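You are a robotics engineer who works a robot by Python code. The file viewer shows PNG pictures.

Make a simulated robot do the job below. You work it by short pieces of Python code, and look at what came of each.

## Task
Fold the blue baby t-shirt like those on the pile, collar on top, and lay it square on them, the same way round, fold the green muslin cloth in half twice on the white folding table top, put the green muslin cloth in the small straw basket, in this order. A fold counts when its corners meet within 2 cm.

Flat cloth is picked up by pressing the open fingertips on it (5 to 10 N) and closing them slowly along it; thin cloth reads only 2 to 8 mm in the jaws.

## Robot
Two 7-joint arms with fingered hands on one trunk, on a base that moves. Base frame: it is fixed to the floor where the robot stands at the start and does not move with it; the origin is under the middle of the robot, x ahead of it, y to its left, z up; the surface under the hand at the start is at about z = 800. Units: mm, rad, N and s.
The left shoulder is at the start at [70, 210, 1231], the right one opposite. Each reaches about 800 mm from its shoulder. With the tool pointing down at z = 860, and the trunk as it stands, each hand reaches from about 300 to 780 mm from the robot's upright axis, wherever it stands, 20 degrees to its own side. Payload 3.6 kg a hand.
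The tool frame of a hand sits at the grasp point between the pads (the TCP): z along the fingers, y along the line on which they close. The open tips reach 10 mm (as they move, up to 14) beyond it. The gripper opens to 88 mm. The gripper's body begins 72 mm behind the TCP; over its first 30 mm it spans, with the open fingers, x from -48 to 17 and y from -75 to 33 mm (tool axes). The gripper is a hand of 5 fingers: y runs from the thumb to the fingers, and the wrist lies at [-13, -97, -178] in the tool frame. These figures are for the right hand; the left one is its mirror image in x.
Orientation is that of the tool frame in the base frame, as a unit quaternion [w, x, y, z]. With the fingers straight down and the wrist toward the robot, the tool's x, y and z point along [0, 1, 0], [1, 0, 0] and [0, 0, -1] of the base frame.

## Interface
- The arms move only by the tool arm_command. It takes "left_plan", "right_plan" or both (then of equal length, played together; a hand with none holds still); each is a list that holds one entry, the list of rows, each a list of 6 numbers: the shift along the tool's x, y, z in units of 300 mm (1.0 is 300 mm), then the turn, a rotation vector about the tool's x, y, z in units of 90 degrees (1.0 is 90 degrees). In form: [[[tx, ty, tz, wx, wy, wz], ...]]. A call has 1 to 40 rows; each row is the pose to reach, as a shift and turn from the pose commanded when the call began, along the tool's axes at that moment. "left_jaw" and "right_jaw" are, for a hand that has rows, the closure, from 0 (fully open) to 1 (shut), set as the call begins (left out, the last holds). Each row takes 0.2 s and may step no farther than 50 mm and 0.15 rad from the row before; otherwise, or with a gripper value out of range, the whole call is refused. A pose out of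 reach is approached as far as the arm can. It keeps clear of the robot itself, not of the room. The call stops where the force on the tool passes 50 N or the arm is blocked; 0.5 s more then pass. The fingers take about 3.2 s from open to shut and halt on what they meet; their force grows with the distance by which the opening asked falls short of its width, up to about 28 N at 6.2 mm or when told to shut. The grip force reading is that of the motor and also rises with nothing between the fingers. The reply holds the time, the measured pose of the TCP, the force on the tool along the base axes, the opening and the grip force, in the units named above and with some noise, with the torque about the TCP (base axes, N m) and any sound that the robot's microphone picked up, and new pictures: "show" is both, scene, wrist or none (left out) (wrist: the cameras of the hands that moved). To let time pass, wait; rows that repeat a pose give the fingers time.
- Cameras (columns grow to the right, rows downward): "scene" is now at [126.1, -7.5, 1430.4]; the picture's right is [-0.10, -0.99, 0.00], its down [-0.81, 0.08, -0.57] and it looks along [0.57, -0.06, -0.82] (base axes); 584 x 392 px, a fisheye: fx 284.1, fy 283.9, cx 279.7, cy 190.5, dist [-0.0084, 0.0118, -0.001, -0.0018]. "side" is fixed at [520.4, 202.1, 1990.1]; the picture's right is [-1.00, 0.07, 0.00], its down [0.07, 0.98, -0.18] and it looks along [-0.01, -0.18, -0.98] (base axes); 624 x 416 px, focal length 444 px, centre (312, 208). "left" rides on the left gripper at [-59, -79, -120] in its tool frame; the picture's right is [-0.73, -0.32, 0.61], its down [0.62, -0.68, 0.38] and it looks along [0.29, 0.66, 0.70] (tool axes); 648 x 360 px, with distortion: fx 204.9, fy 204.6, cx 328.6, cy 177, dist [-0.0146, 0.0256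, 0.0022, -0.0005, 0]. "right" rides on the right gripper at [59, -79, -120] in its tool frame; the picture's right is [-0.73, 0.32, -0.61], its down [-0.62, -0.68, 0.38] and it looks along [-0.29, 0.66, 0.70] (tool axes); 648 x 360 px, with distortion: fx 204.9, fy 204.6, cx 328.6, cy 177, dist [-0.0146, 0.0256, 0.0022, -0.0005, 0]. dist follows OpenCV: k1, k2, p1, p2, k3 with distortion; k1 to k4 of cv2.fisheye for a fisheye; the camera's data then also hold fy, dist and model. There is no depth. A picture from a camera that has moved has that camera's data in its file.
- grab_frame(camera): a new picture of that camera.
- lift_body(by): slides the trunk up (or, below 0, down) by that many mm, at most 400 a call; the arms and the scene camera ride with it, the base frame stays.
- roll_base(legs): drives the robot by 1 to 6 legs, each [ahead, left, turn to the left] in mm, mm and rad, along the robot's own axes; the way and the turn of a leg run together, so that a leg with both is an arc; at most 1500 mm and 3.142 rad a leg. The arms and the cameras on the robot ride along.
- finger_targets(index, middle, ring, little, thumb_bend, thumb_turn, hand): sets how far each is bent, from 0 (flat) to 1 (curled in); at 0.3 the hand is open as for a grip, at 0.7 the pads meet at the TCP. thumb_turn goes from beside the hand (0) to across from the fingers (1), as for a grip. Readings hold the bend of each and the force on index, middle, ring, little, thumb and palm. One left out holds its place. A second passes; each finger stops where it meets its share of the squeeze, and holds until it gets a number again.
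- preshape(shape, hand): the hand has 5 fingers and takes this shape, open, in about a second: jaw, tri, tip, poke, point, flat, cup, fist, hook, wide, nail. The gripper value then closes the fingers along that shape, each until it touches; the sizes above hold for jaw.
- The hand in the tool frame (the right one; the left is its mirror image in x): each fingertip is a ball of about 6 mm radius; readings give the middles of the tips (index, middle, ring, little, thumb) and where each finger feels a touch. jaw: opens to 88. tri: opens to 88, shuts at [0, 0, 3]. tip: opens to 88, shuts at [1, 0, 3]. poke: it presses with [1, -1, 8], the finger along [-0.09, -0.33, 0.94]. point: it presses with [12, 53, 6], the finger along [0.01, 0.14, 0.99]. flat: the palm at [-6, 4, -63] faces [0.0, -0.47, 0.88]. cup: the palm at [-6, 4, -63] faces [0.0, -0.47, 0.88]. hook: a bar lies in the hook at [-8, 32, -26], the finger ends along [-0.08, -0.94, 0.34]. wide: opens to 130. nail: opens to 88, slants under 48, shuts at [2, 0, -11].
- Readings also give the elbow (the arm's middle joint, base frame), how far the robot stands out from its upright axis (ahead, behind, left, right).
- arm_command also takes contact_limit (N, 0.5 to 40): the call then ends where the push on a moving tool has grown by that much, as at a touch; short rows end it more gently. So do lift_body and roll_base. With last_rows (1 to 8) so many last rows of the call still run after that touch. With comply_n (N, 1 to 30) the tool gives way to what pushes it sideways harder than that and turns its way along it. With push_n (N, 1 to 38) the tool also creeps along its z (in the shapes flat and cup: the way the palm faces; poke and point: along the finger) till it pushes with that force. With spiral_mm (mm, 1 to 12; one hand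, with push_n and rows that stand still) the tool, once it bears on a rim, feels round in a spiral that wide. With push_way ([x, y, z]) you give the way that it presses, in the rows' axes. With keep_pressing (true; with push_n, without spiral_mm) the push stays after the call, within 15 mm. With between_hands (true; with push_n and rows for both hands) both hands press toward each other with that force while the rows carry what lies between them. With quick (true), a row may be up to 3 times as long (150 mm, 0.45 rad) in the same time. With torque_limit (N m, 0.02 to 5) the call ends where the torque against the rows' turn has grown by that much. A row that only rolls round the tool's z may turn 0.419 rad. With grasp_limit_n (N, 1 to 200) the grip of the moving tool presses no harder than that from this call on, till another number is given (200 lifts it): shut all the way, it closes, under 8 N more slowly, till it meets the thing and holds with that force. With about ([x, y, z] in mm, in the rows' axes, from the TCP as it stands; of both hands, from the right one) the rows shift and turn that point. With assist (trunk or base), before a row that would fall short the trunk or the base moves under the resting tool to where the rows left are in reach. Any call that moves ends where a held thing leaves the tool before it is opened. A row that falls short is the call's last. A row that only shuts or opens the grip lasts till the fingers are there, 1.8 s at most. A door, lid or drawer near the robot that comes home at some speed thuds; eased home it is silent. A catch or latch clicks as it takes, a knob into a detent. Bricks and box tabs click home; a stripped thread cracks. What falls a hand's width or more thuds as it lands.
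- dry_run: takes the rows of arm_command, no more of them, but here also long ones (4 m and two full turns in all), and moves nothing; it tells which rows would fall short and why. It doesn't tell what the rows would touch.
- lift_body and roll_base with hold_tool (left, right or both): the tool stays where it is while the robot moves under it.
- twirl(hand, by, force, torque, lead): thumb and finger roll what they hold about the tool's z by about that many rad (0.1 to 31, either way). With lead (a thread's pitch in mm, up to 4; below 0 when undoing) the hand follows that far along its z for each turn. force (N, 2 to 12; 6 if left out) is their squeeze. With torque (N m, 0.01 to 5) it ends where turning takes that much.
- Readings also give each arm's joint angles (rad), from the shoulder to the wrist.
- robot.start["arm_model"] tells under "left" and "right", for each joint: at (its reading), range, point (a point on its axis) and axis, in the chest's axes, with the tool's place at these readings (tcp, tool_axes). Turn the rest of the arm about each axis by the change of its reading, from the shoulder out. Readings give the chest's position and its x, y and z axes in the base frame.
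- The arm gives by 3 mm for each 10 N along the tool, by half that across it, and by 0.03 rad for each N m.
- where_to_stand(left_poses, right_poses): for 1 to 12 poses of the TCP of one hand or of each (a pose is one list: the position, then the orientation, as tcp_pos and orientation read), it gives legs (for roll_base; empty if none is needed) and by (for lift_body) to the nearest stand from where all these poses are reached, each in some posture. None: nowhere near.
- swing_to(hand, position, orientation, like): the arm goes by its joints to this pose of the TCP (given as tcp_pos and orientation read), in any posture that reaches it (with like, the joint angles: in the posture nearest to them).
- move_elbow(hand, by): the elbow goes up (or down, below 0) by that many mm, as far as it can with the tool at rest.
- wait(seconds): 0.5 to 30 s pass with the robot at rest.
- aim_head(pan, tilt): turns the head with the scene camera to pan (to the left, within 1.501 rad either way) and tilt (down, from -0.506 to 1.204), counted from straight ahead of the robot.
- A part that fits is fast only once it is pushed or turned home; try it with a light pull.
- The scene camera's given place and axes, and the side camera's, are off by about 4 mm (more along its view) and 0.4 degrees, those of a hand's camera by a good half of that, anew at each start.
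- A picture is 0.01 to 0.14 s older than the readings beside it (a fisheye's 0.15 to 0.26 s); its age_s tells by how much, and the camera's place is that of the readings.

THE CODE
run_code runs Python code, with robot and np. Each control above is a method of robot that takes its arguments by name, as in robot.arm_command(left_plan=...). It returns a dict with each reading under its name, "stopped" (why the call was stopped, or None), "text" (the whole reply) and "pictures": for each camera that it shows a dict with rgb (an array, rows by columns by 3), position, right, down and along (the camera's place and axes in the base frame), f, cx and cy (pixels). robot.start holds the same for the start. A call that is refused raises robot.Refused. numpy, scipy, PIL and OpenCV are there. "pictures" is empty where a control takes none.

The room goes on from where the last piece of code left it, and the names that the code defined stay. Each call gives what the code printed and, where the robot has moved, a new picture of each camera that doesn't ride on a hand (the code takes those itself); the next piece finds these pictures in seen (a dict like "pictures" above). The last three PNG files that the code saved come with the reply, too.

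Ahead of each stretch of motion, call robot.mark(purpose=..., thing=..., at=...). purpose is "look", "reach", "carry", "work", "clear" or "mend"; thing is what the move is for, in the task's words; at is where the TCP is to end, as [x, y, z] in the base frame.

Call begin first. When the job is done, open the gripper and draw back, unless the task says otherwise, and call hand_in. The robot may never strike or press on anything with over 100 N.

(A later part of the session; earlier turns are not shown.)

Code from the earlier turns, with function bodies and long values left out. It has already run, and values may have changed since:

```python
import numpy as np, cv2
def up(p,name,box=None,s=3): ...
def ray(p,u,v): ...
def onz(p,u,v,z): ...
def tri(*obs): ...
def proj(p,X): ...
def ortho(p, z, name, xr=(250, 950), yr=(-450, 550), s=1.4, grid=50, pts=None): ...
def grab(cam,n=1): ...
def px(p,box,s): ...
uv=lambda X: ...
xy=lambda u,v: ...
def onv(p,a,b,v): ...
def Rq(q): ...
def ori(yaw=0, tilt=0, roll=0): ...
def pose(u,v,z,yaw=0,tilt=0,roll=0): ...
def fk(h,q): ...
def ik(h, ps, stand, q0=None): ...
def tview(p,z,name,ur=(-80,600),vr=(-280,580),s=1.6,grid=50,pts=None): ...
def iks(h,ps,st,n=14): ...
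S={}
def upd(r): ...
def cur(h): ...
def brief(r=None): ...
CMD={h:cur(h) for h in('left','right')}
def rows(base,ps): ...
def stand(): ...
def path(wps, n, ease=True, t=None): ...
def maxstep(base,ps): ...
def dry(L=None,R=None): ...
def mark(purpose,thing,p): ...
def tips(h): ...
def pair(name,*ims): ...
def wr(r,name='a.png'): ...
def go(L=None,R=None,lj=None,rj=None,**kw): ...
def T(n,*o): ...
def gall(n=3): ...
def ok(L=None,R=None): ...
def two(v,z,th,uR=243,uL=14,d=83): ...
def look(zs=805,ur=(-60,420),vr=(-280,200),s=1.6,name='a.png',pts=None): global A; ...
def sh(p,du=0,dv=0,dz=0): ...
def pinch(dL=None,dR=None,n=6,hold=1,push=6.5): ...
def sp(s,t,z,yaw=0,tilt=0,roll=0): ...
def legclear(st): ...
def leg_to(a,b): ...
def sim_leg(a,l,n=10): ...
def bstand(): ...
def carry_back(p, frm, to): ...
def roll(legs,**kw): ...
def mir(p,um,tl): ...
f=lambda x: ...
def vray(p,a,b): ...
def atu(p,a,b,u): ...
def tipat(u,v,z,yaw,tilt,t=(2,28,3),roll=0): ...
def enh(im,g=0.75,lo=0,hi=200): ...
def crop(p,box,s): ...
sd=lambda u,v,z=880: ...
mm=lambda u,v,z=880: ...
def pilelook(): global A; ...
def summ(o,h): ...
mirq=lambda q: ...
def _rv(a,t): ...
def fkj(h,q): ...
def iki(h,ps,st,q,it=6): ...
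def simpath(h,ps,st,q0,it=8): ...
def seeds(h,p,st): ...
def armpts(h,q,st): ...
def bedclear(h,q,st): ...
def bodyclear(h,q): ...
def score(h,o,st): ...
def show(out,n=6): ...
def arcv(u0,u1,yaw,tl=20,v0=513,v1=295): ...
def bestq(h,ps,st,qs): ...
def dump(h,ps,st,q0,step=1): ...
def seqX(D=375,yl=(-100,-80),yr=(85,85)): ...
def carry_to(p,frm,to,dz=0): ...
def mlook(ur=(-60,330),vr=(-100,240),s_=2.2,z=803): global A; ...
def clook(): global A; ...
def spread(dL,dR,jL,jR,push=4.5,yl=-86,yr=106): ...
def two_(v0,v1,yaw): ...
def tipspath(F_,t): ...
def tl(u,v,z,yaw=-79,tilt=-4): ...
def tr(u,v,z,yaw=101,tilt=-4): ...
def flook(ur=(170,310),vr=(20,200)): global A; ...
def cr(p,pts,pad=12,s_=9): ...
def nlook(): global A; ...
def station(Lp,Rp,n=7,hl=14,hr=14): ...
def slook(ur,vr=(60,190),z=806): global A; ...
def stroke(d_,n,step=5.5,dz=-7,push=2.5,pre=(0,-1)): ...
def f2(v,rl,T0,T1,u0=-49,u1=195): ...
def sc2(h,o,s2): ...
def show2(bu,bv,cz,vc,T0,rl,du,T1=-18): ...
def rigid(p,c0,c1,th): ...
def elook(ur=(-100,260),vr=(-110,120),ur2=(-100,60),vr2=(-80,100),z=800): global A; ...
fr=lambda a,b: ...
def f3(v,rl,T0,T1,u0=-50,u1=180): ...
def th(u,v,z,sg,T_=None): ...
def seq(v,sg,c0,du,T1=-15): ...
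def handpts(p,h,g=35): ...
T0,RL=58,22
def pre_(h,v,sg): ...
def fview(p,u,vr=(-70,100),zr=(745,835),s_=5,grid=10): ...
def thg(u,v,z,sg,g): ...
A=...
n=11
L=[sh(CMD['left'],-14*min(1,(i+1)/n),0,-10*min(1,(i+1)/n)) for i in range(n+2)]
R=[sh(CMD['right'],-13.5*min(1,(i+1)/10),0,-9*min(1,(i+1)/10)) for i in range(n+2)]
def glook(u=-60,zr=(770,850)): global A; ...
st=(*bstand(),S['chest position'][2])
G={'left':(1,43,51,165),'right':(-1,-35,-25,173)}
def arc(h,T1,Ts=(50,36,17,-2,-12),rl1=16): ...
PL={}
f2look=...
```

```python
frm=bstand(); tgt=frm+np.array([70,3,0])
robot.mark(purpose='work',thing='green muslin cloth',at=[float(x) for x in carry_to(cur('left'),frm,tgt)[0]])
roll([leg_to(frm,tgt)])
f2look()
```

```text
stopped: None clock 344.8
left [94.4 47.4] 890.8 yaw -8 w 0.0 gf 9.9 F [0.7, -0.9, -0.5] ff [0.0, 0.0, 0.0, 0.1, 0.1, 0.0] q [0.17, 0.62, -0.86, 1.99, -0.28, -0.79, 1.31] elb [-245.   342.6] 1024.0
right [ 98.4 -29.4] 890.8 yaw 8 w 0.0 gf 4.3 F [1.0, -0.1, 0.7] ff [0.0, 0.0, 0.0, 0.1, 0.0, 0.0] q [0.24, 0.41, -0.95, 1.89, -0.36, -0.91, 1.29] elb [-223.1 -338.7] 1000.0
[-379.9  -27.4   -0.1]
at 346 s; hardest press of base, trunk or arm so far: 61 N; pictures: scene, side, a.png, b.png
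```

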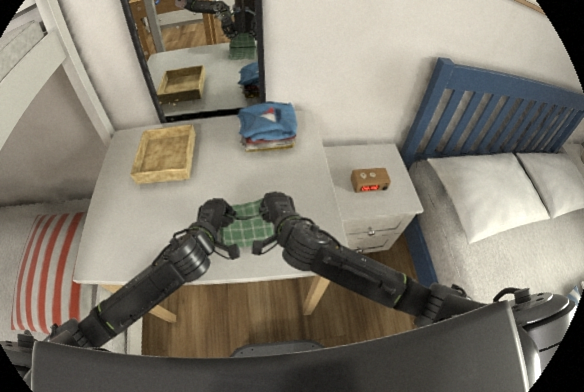

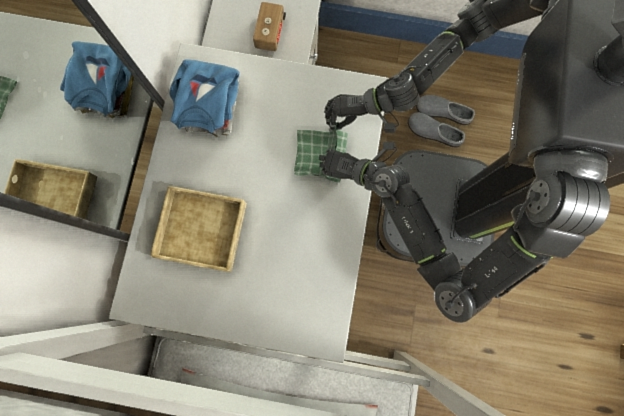

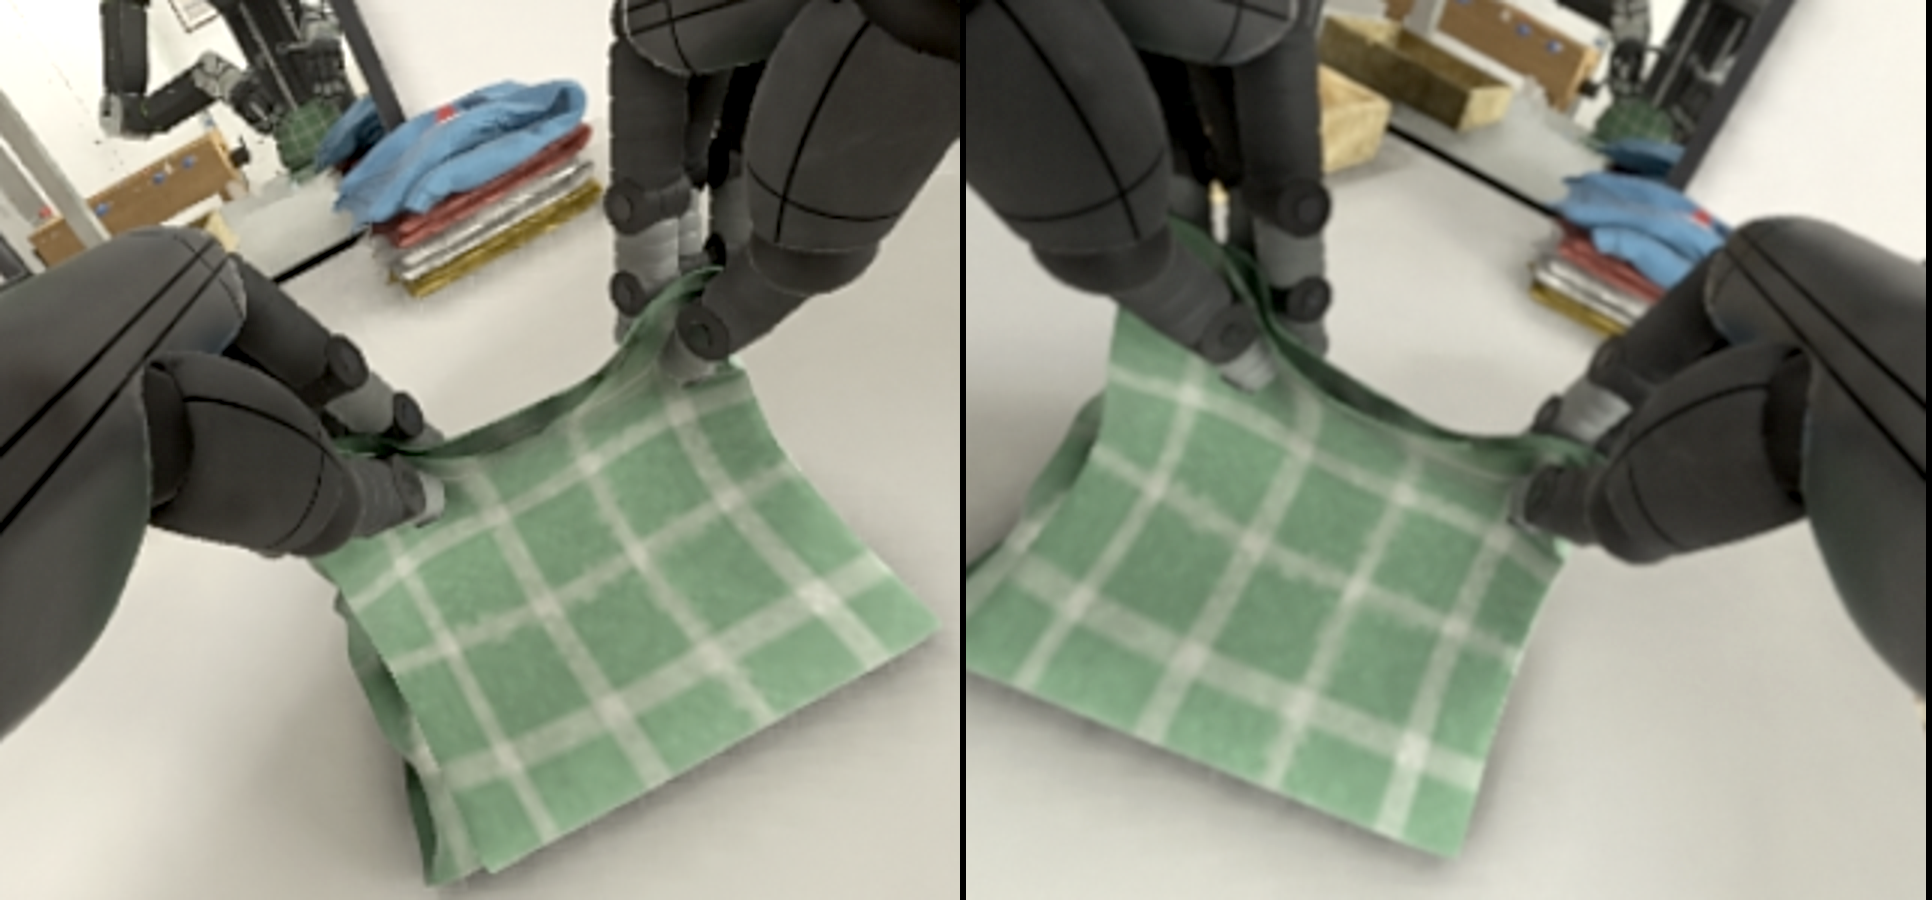

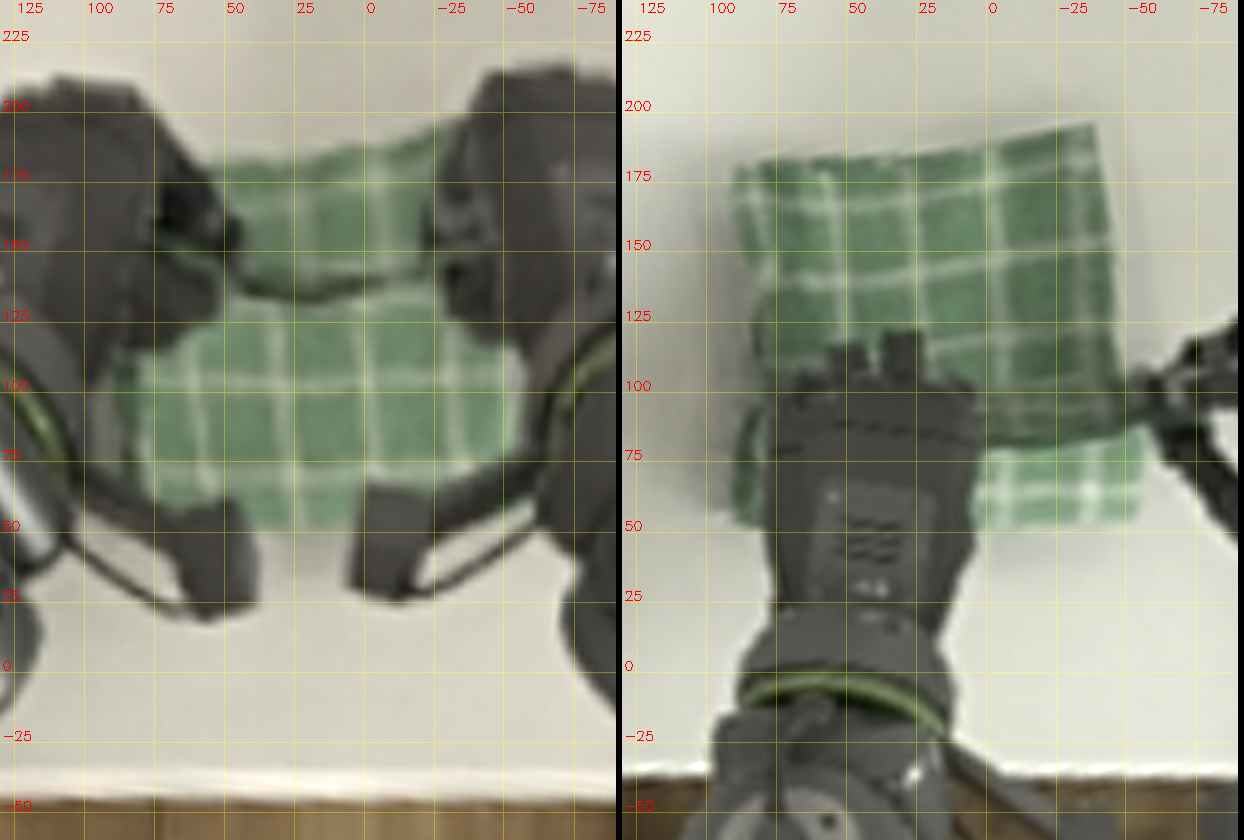

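```python
st=(*bstand(),S['chest position'][2])
PL={}
for h,(sg,v1,u1) in{'left':(1,51,165),'right':(-1,-25,174)}.items():
    du=u1-169
    PL[h]=path([CMD[h],pose(124+du*.8,v1-1,882,0,2,-sg*17),pose(148+du,v1,860,0,-15,-sg*15),pose(160+du,v1,838,0,-26,-sg*14)],10)
    o=simpath(h,PL[h],st,S[h+'_joint angles']); print(summ(o,h),o[-1][0])
if ok(PL['left'],PL['right']):
    mark('work','green muslin cloth',PL['left'][-1]); r=go(PL['left'],PL['right'],1,1)
    print(tips('left'),tips('right'))
    f2look()
    pair('c.png',enh(tview(A['left'],815,None,(30,220),(-70,120),3.6,grid=10),0.85,10,230),enh(tview(A['right'],815,None,(30,220),(-70,120),3.6,grid=10),0.9,10,230))
```

```text
err 0 marg 0.20(j6) elb v 266..343 z 1028..1074 u -233..-98 [ 0.75  0.35 -0.97  1.22  0.82 -1.22  0.78]
err 0 marg 0.17(j6) elb v -335..-245 z 1004..1070 u -213..-87 [ 0.76  0.1  -0.9   1.03  0.66 -1.24  0.79]
['hardest press of base, trunk or arm so far: 61 N', 'stops so far: 1']
stopped: None clock 351.8
left [155.5  51. ] 838.4 yaw 6 w 0.0 gf 10.1 F [-0.3, 0.8, 0.2] ff [0.0, 0.1, 0.0, 0.1, 0.0, 0.1] q [0.72, 0.37, -0.94, 1.27, 0.8, -1.24, 0.78] elb [-100.8  269.6] 1068.0
right [164.3 -24.9] 838.4 yaw -6 w 0.0 gf 9.8 F [0.8, 0.0, 1.2] ff [0.0, 0.0, 0.0, 0.0, 0.0, 0.0] q [0.81, 0.16, -1.04, 1.09, 0.77, -1.2, 0.87] elb [ -77.  -263.7] 1079.0
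[[156.5  42.  836.9]
 [152.9  59.5 831.2]
 [150.4  72.6 834. ]
 [157.5  88.6 838.3]
 [148.8  50.  838.4]] [[163.  -17.8 837.3]
 [162.2 -33.2 833.1]
 [159.2 -46.7 835.2]
 [185.3 -61.3 829.4]
 [155.8 -25.2 838.9]]
at 352 s; hardest press of base, trunk or arm so far: 61 N; pictures: scene, side, a.png, b.png, c.png
```

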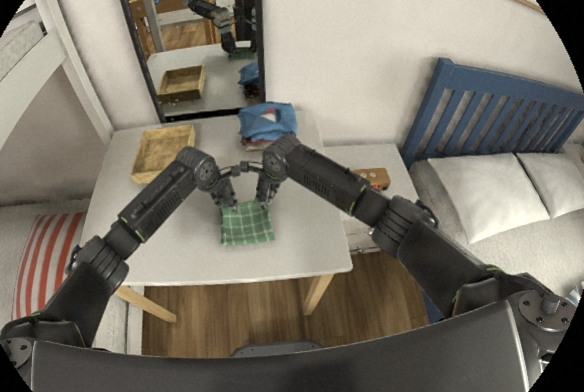

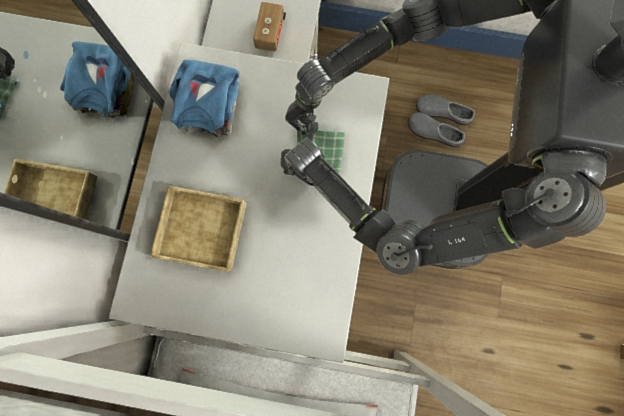

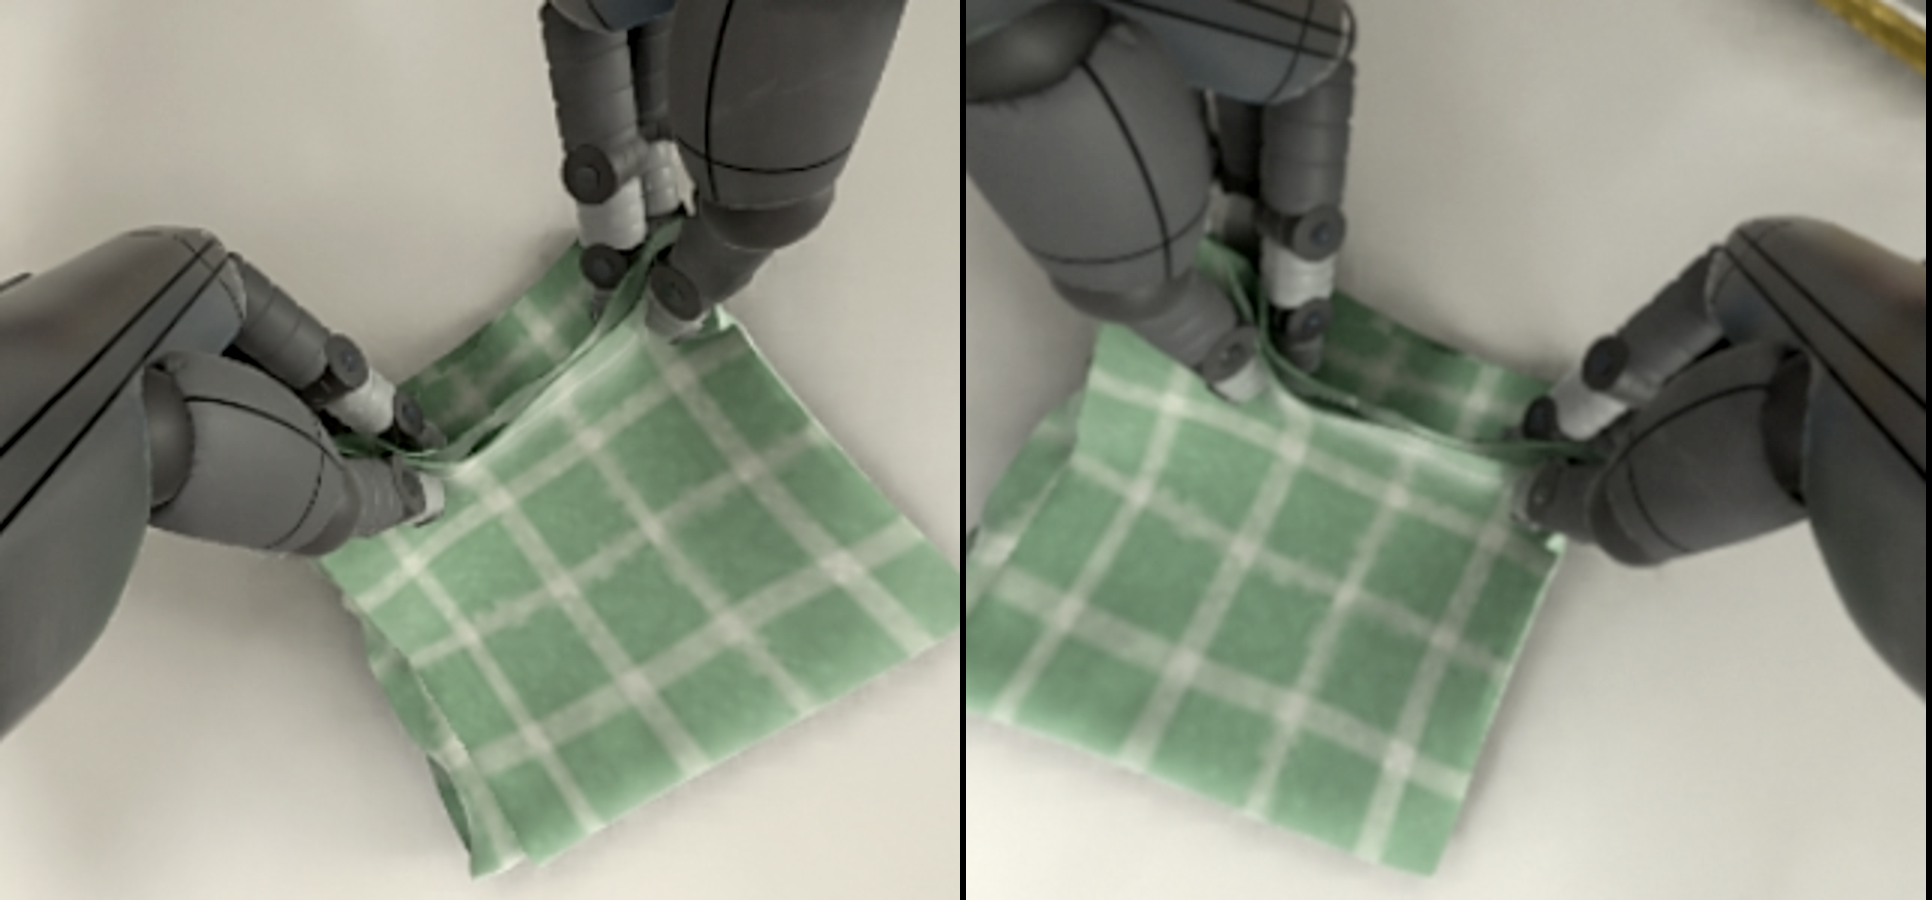

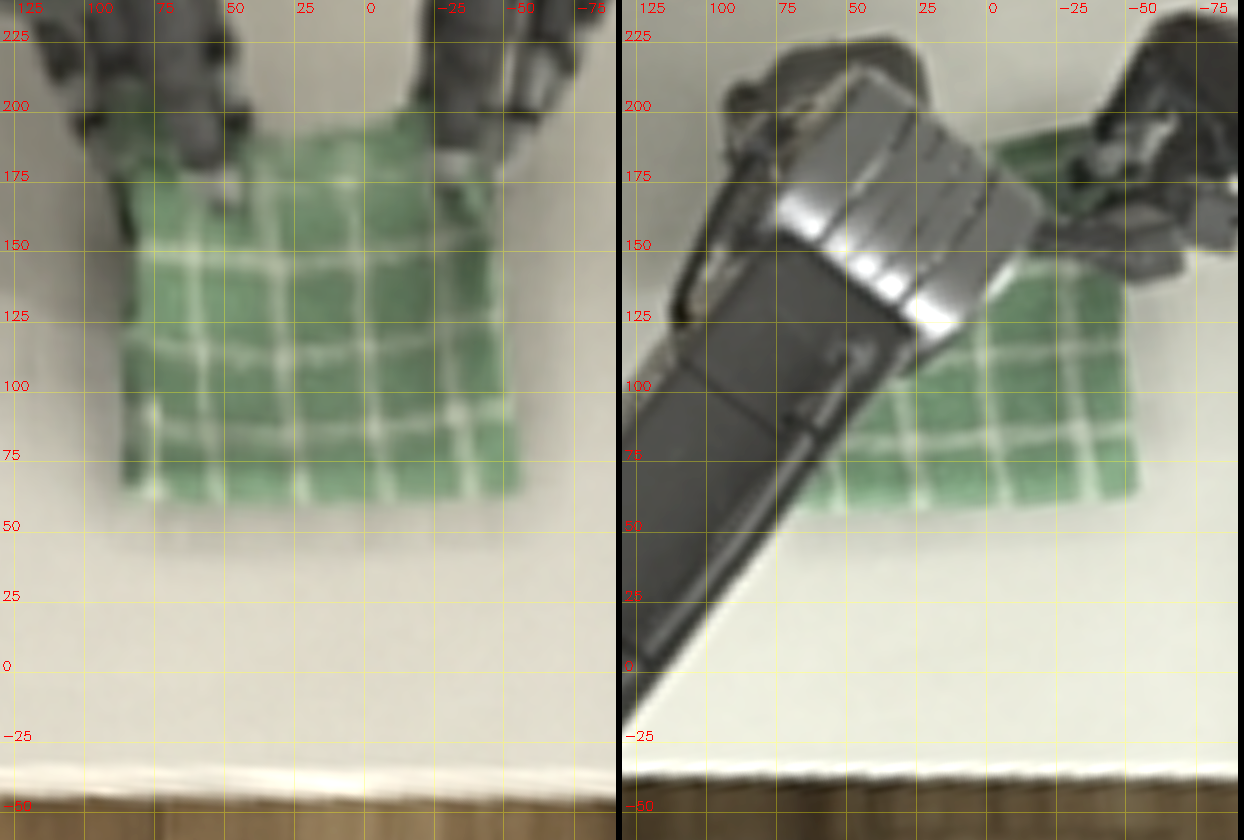

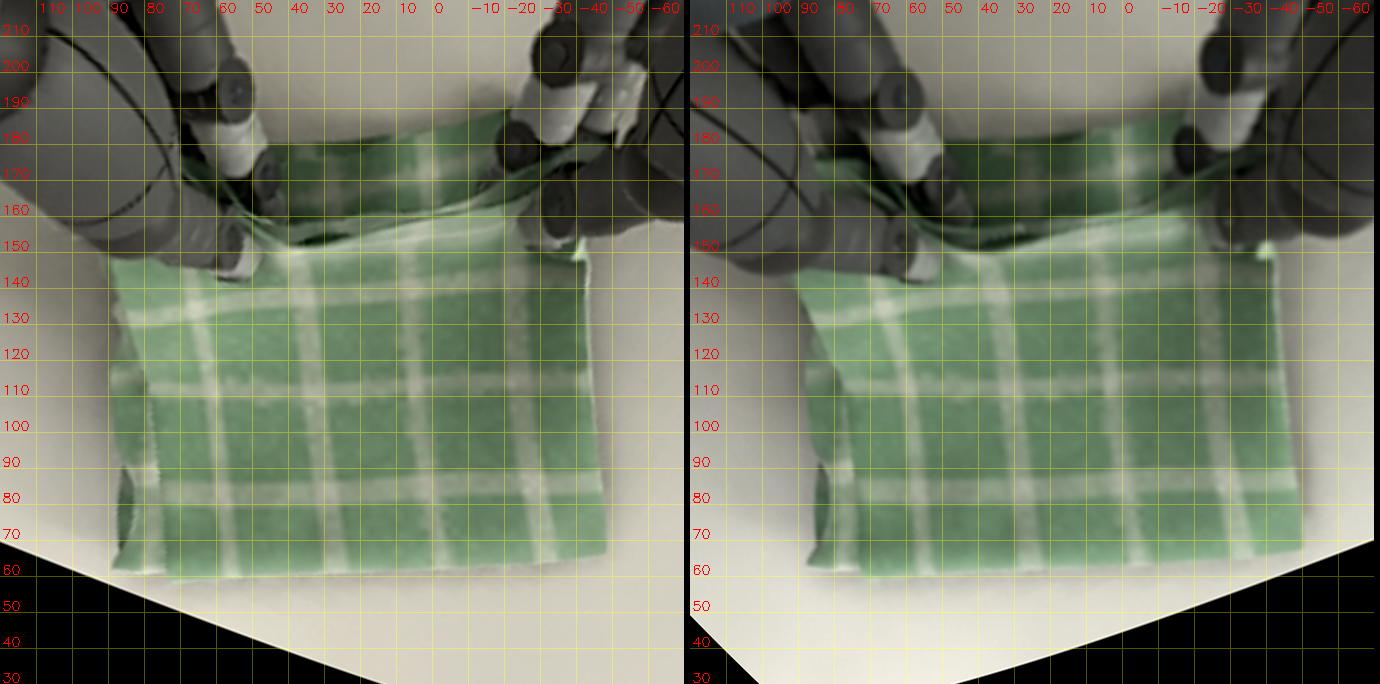

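```python
L=path([CMD['left'],pose(159,53,826,0,-26,-16)],4); R=path([CMD['right'],pose(172,-24,826,0,-26,16)],4)
go(L,R,1,1)
L=[sh(CMD['left'],a,b,c) for a,b,c in[(0,0,0),(1,0,1),(3,0,3),(5,0,5),(7,0,7),(10,0,10),(14,1,16),(18,3,28),(20,6,42),(20,8,52)]]
R=[sh(CMD['right'],a,-b,c) for a,b,c in[(0,0,0),(1,0,1),(3,0,3),(5,0,5),(7,0,7),(10,0,10),(14,1,16),(18,3,28),(20,6,42),(20,8,52)]]
# ease the tilt back while rising, for reach
for i,t_ in zip((7,8,9),(-22,-16,-10)):
    L[i]=(L[i][0],ori(0,t_,-16)); R[i]=(R[i][0],ori(0,t_,16))
print(ok(L,R))
A=gall(4); pair('c.png',enh(tview(A['left'],812,None,(30,220),(-70,120),3.6,grid=10),0.85,10,230),enh(tview(A['right'],812,None,(30,220),(-70,120),3.6,grid=10),0.9,10,230))
```

```text
['hardest press of base, trunk or arm so far: 61 N', 'stops so far: 1']
stopped: None clock 357.4
left [158.9  52.4] 826.4 yaw 7 w 0.0 gf 10.1 F [-0.2, -2.1, 0.5] ff [0.0, 0.0, 0.0, 0.1, 0.1, 0.1] q [0.71, 0.35, -0.93, 1.22, 0.8, -1.2, 0.76] elb [-101.8  265.2] 1066.0
right [171.8 -23.9] 825.9 yaw -7 w 0.0 gf 10.3 F [1.4, 2.7, 1.5] ff [0.0, 0.1, 0.0, 0.1, 0.0, 0.0] q [0.81, 0.13, -1.03, 1.0, 0.78, -1.15, 0.84] elb [ -76.3 -254.3] 1078.0
True
at 358 s; hardest press of base, trunk or arm so far: 61 N; pictures: scene, side, c.png
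```

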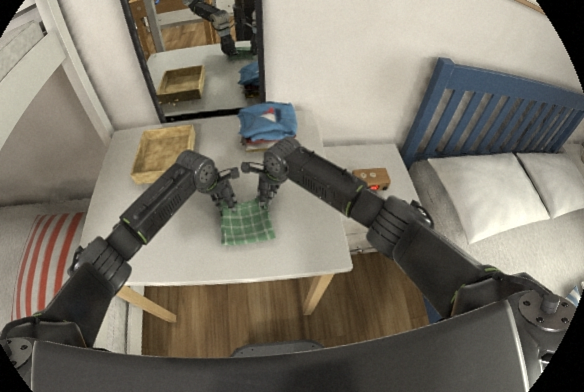

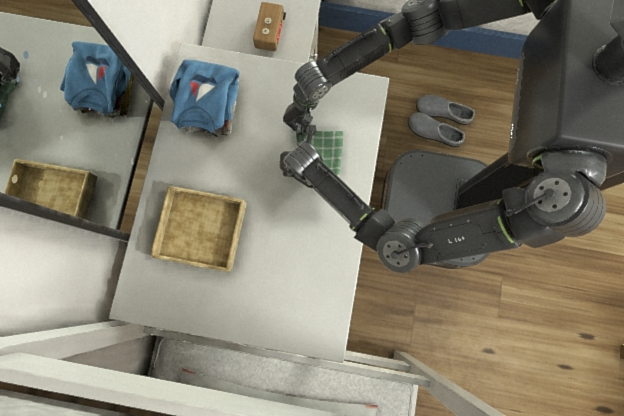

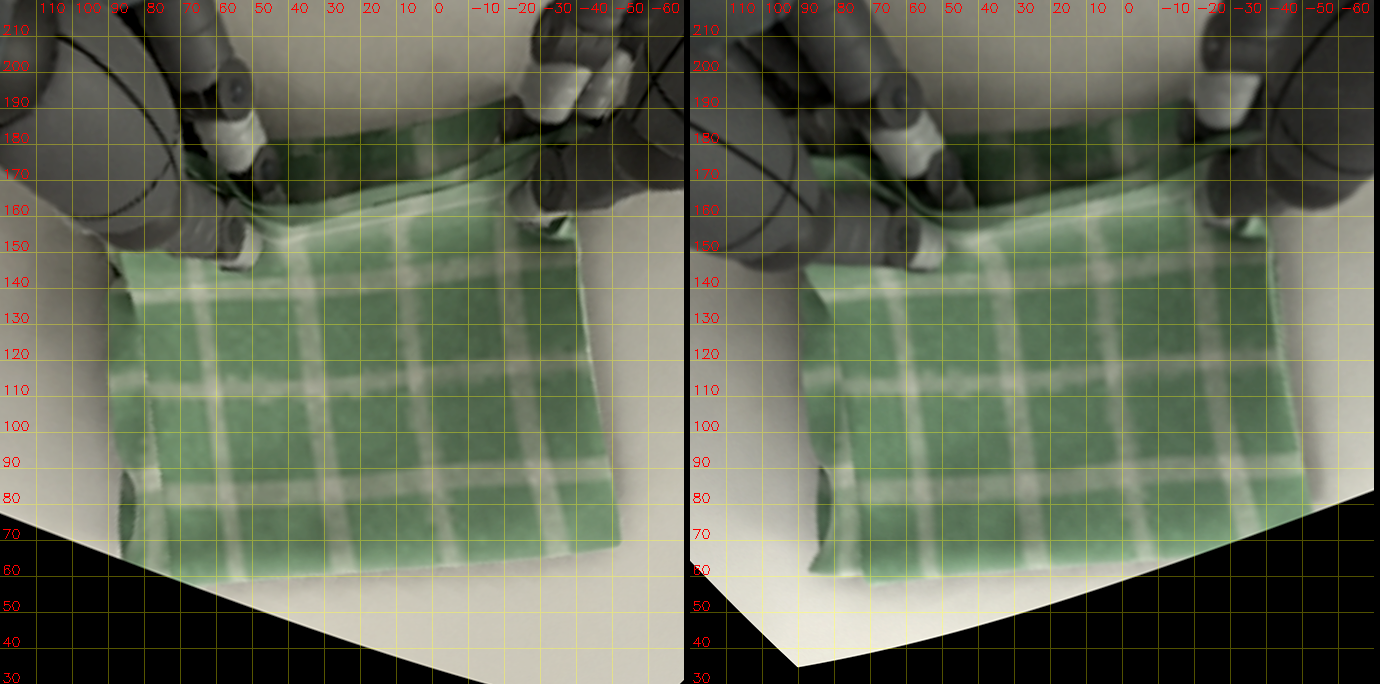

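```python
mark('clear','green muslin cloth',L[-1]); r=go(L,R,0.6,0.6)
def qlook(ur=(30,230),vr=(-70,120),z=810):
    global A
    A=gall(8)
    pair('a.png',enh(crop(A['left'],(220,110,480,360),3),0.75,10,220),enh(crop(A['right'],(168,110,428,360),3),0.8,10,220))
    pair('b.png',enh(tview(A['scene'],805,None,ur,vr,3.4,grid=25),0.9,0,230),enh(tview(A['side'],805,None,ur,vr,3.4,grid=25),0.9,0,230))
    pair('c.png',enh(tview(A['left'],z,None,ur,vr,3.6,grid=10),0.8,10,220),enh(tview(A['right'],z,None,ur,vr,3.6,grid=10),0.85,10,220))
qlook()
```

```text
['hardest press of base, trunk or arm so far: 61 N', 'stops so far: 1']
stopped: None clock 361.5
left [178.9  60.7] 878.5 yaw 3 w 34.4 gf 0.1 F [-0.4, 0.3, -0.8] ff [0.0, 0.0, 0.0, 0.0, 0.1, 0.0] q [0.67, 0.49, -0.92, 1.52, 0.63, -1.11, 0.9] elb [-118.8  304.2] 1069.0
right [191.7 -32.3] 878.4 yaw -3 w 35.0 gf 0.0 F [1.8, -0.1, 0.4] ff [0.1, 0.0, 0.1, 0.0, 0.0, 0.0] q [0.78, 0.28, -1.04, 1.35, 0.55, -1.11, 1.01] elb [ -87.8 -298.4] 1073.0
at 361 s; hardest press of base, trunk or arm so far: 61 N; pictures: scene, side, a.png, b.png, c.png
```

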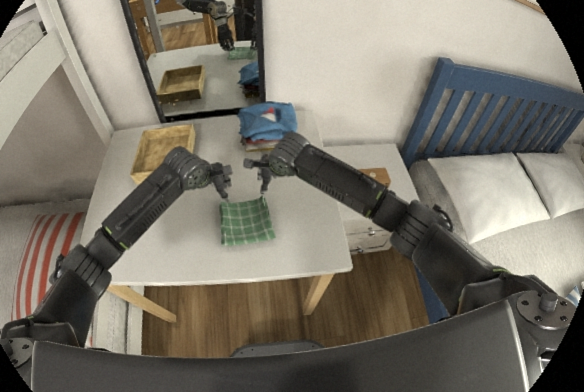

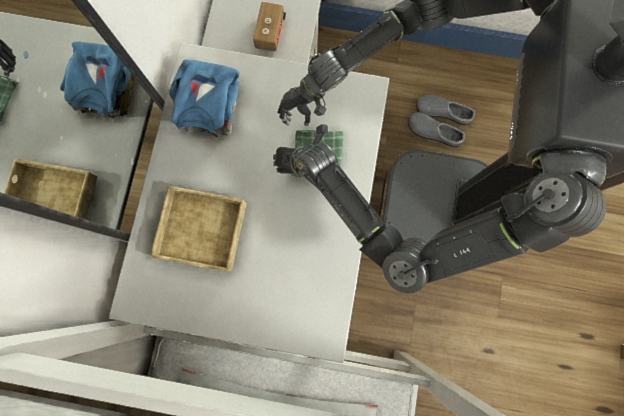

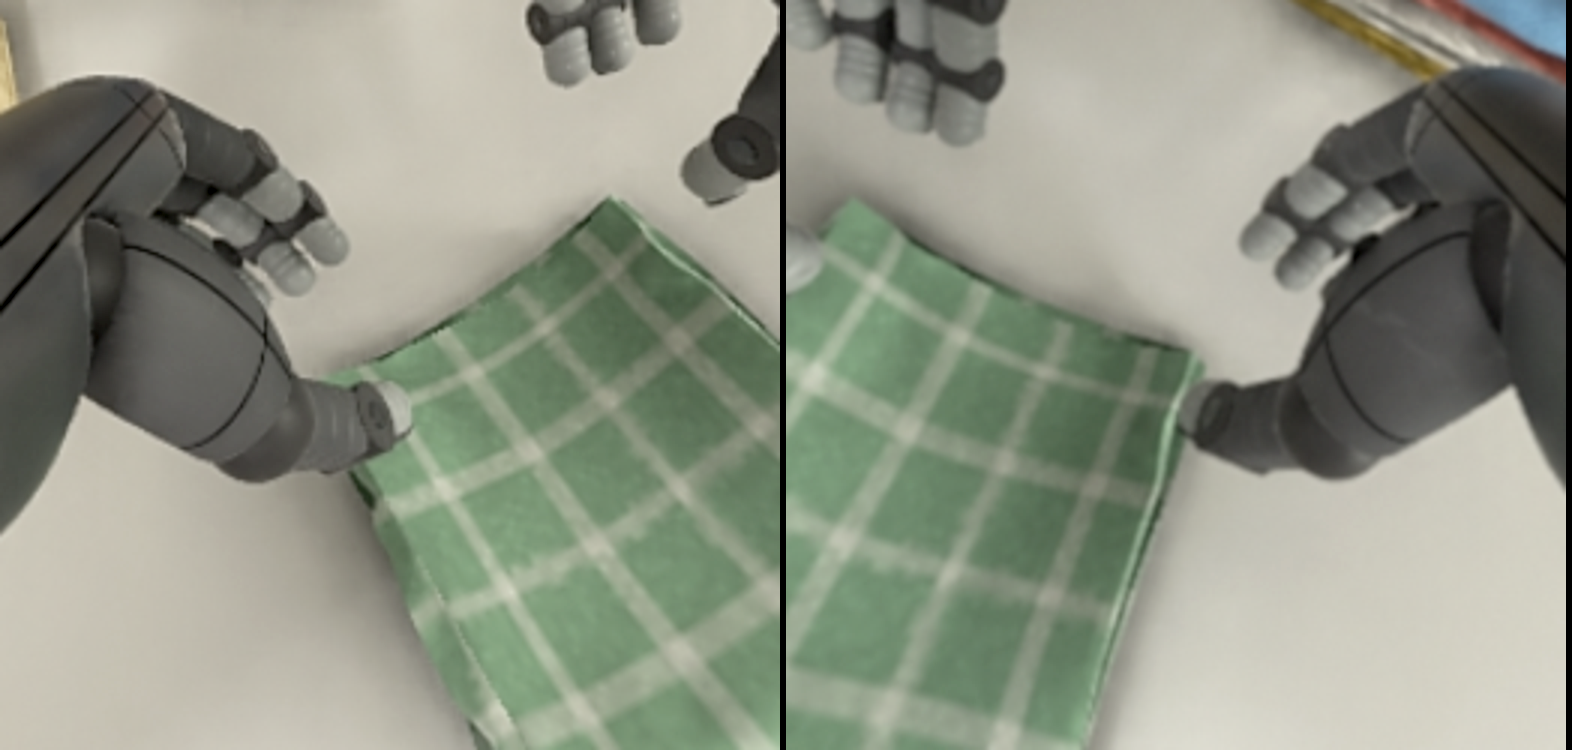

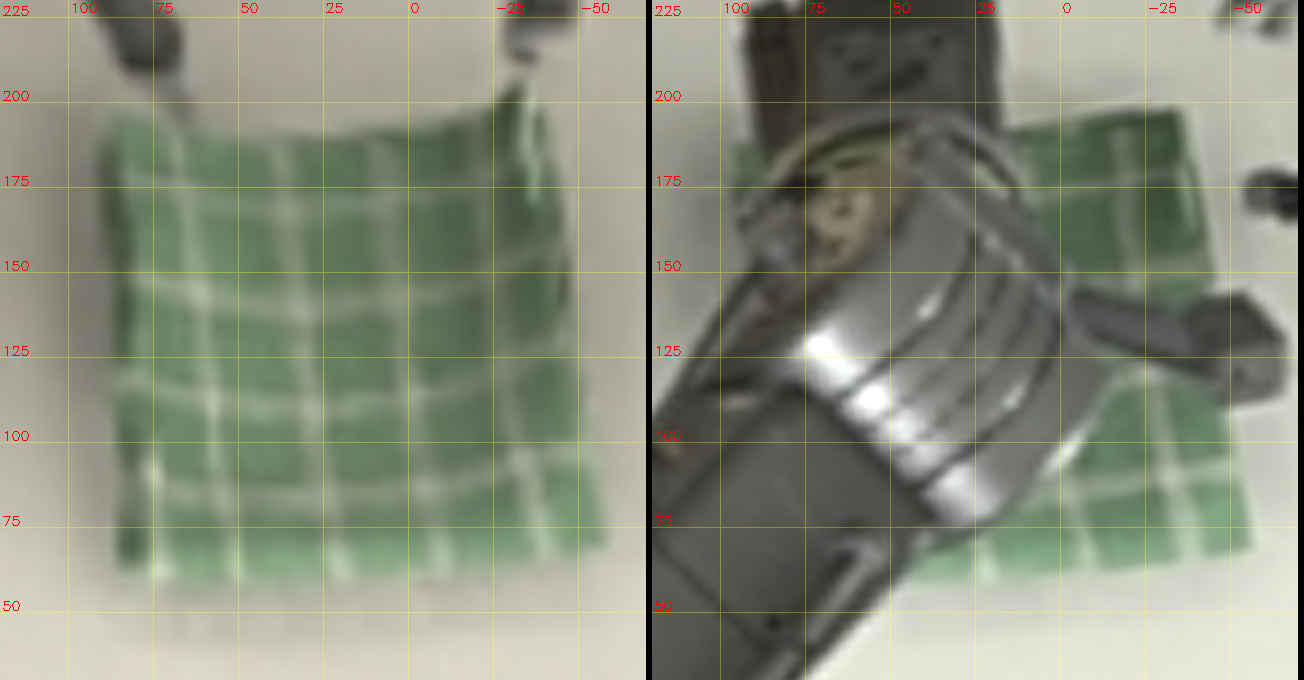

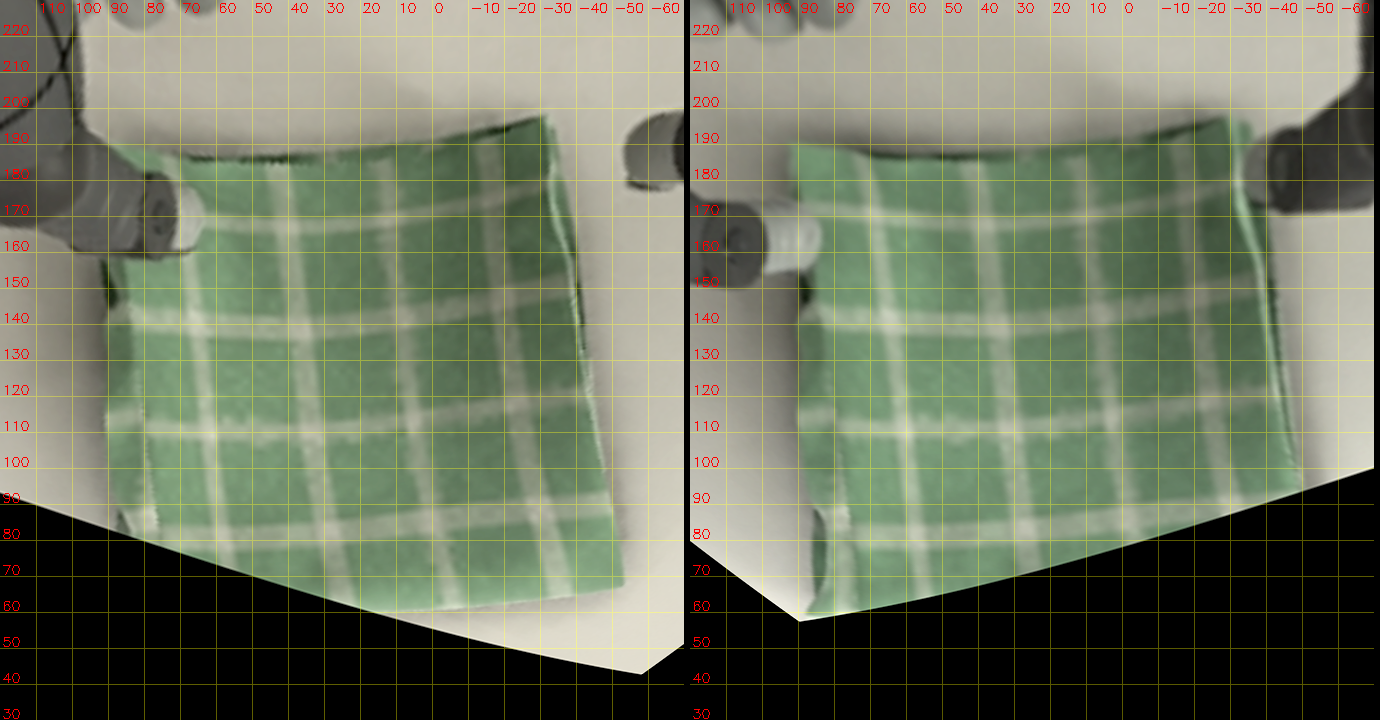

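```python
A0=A
st=(*bstand(),S['chest position'][2])
L=path([CMD['left'],pose(165,115,885,-25,8,-8),pose(150,160,868,-55,24,0)],11)
R=path([CMD['right'],pose(150,-90,905,5,0,12),pose(90,-170,900,20,15,5)],11)
for h,ps in(('left',L),('right',R)):
    o=simpath(h,ps,st,S[h+'_joint angles']); print(summ(o,h),o[-1][0],np.round(score(h,o,st),2))
if ok(L,R):
    mark('look','green muslin cloth',L[-1]); go(L,R,0.6,0.3)
    A=gall(10)
    def around(p,X,hw,s_):
        m=proj(p,np.array([[*xy(*X[:2]),X[2]]]))[0]; b=(int(m[0]-hw),int(m[1]-hw),int(m[0]+hw),int(m[1]+hw)); return crop(p,b,s_),b
    i1,b1=around(A['left'],(170,87,810),40,10); i2,b2=around(A['right'],(170,70,810),40,10); print(b1,b2)
    pair('a.png',enh(i1,0.75,10,210),enh(i2,0.8,10,210))
    pair('b.png',enh(tview(A['scene'],805,None,(30,230),(-70,120),3.4,grid=25),0.9,0,230),enh(tview(A['side'],805,None,(30,230),(-70,120),3.4,grid=25),0.9,0,230))
    pair('c.png',enh(crop(A['left'],(280,80,540,300),3),0.75,10,220),enh(crop(A['right'],(130,80,390,300),3),0.8,10,220))
```

```text
err 0 marg 0.36(j6) elb v 310..406 z 1071..1123 u -186..-124 [ 0.53  0.85 -0.95  1.42  2.06 -0.5  -1.29] [  0.35 106.82 156.05]
err 0 marg 0.29(j6) elb v -468..-306 z 1073..1101 u -212..-93 [ 0.45  0.92 -1.04  2.03  0.18 -0.72  0.97] [  0.29 633.37 133.56]
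['hardest press of base, trunk or arm so far: 61 N', 'stops so far: 1']
stopped: None clock 364.3
left [149.7 160.1] 868.0 yaw -55 w 34.4 gf 0.0 F [0.0, -0.2, -0.1] ff [0.0, 0.0, 0.0, 0.0, 0.0, 0.0] q [0.49, 0.86, -0.9, 1.45, 2.02, -0.5, -1.26] elb [-189.   398.9] 1096.0
right [  89.  -169.7] 899.7 yaw 21 w 60.5 gf 0.1 F [1.6, -0.1, -0.1] ff [0.1, 0.1, 0.0, 0.0, 0.0, 0.0] q [0.43, 0.93, -1.04, 2.05, 0.16, -0.73, 0.99] elb [-211.5 -470.8] 1101.0
(340, 152, 420, 232) (154, 51, 234, 131)
at 364 s; hardest press of base, trunk or arm so far: 61 N; pictures: scene, side, a.png, b.png, c.png
```

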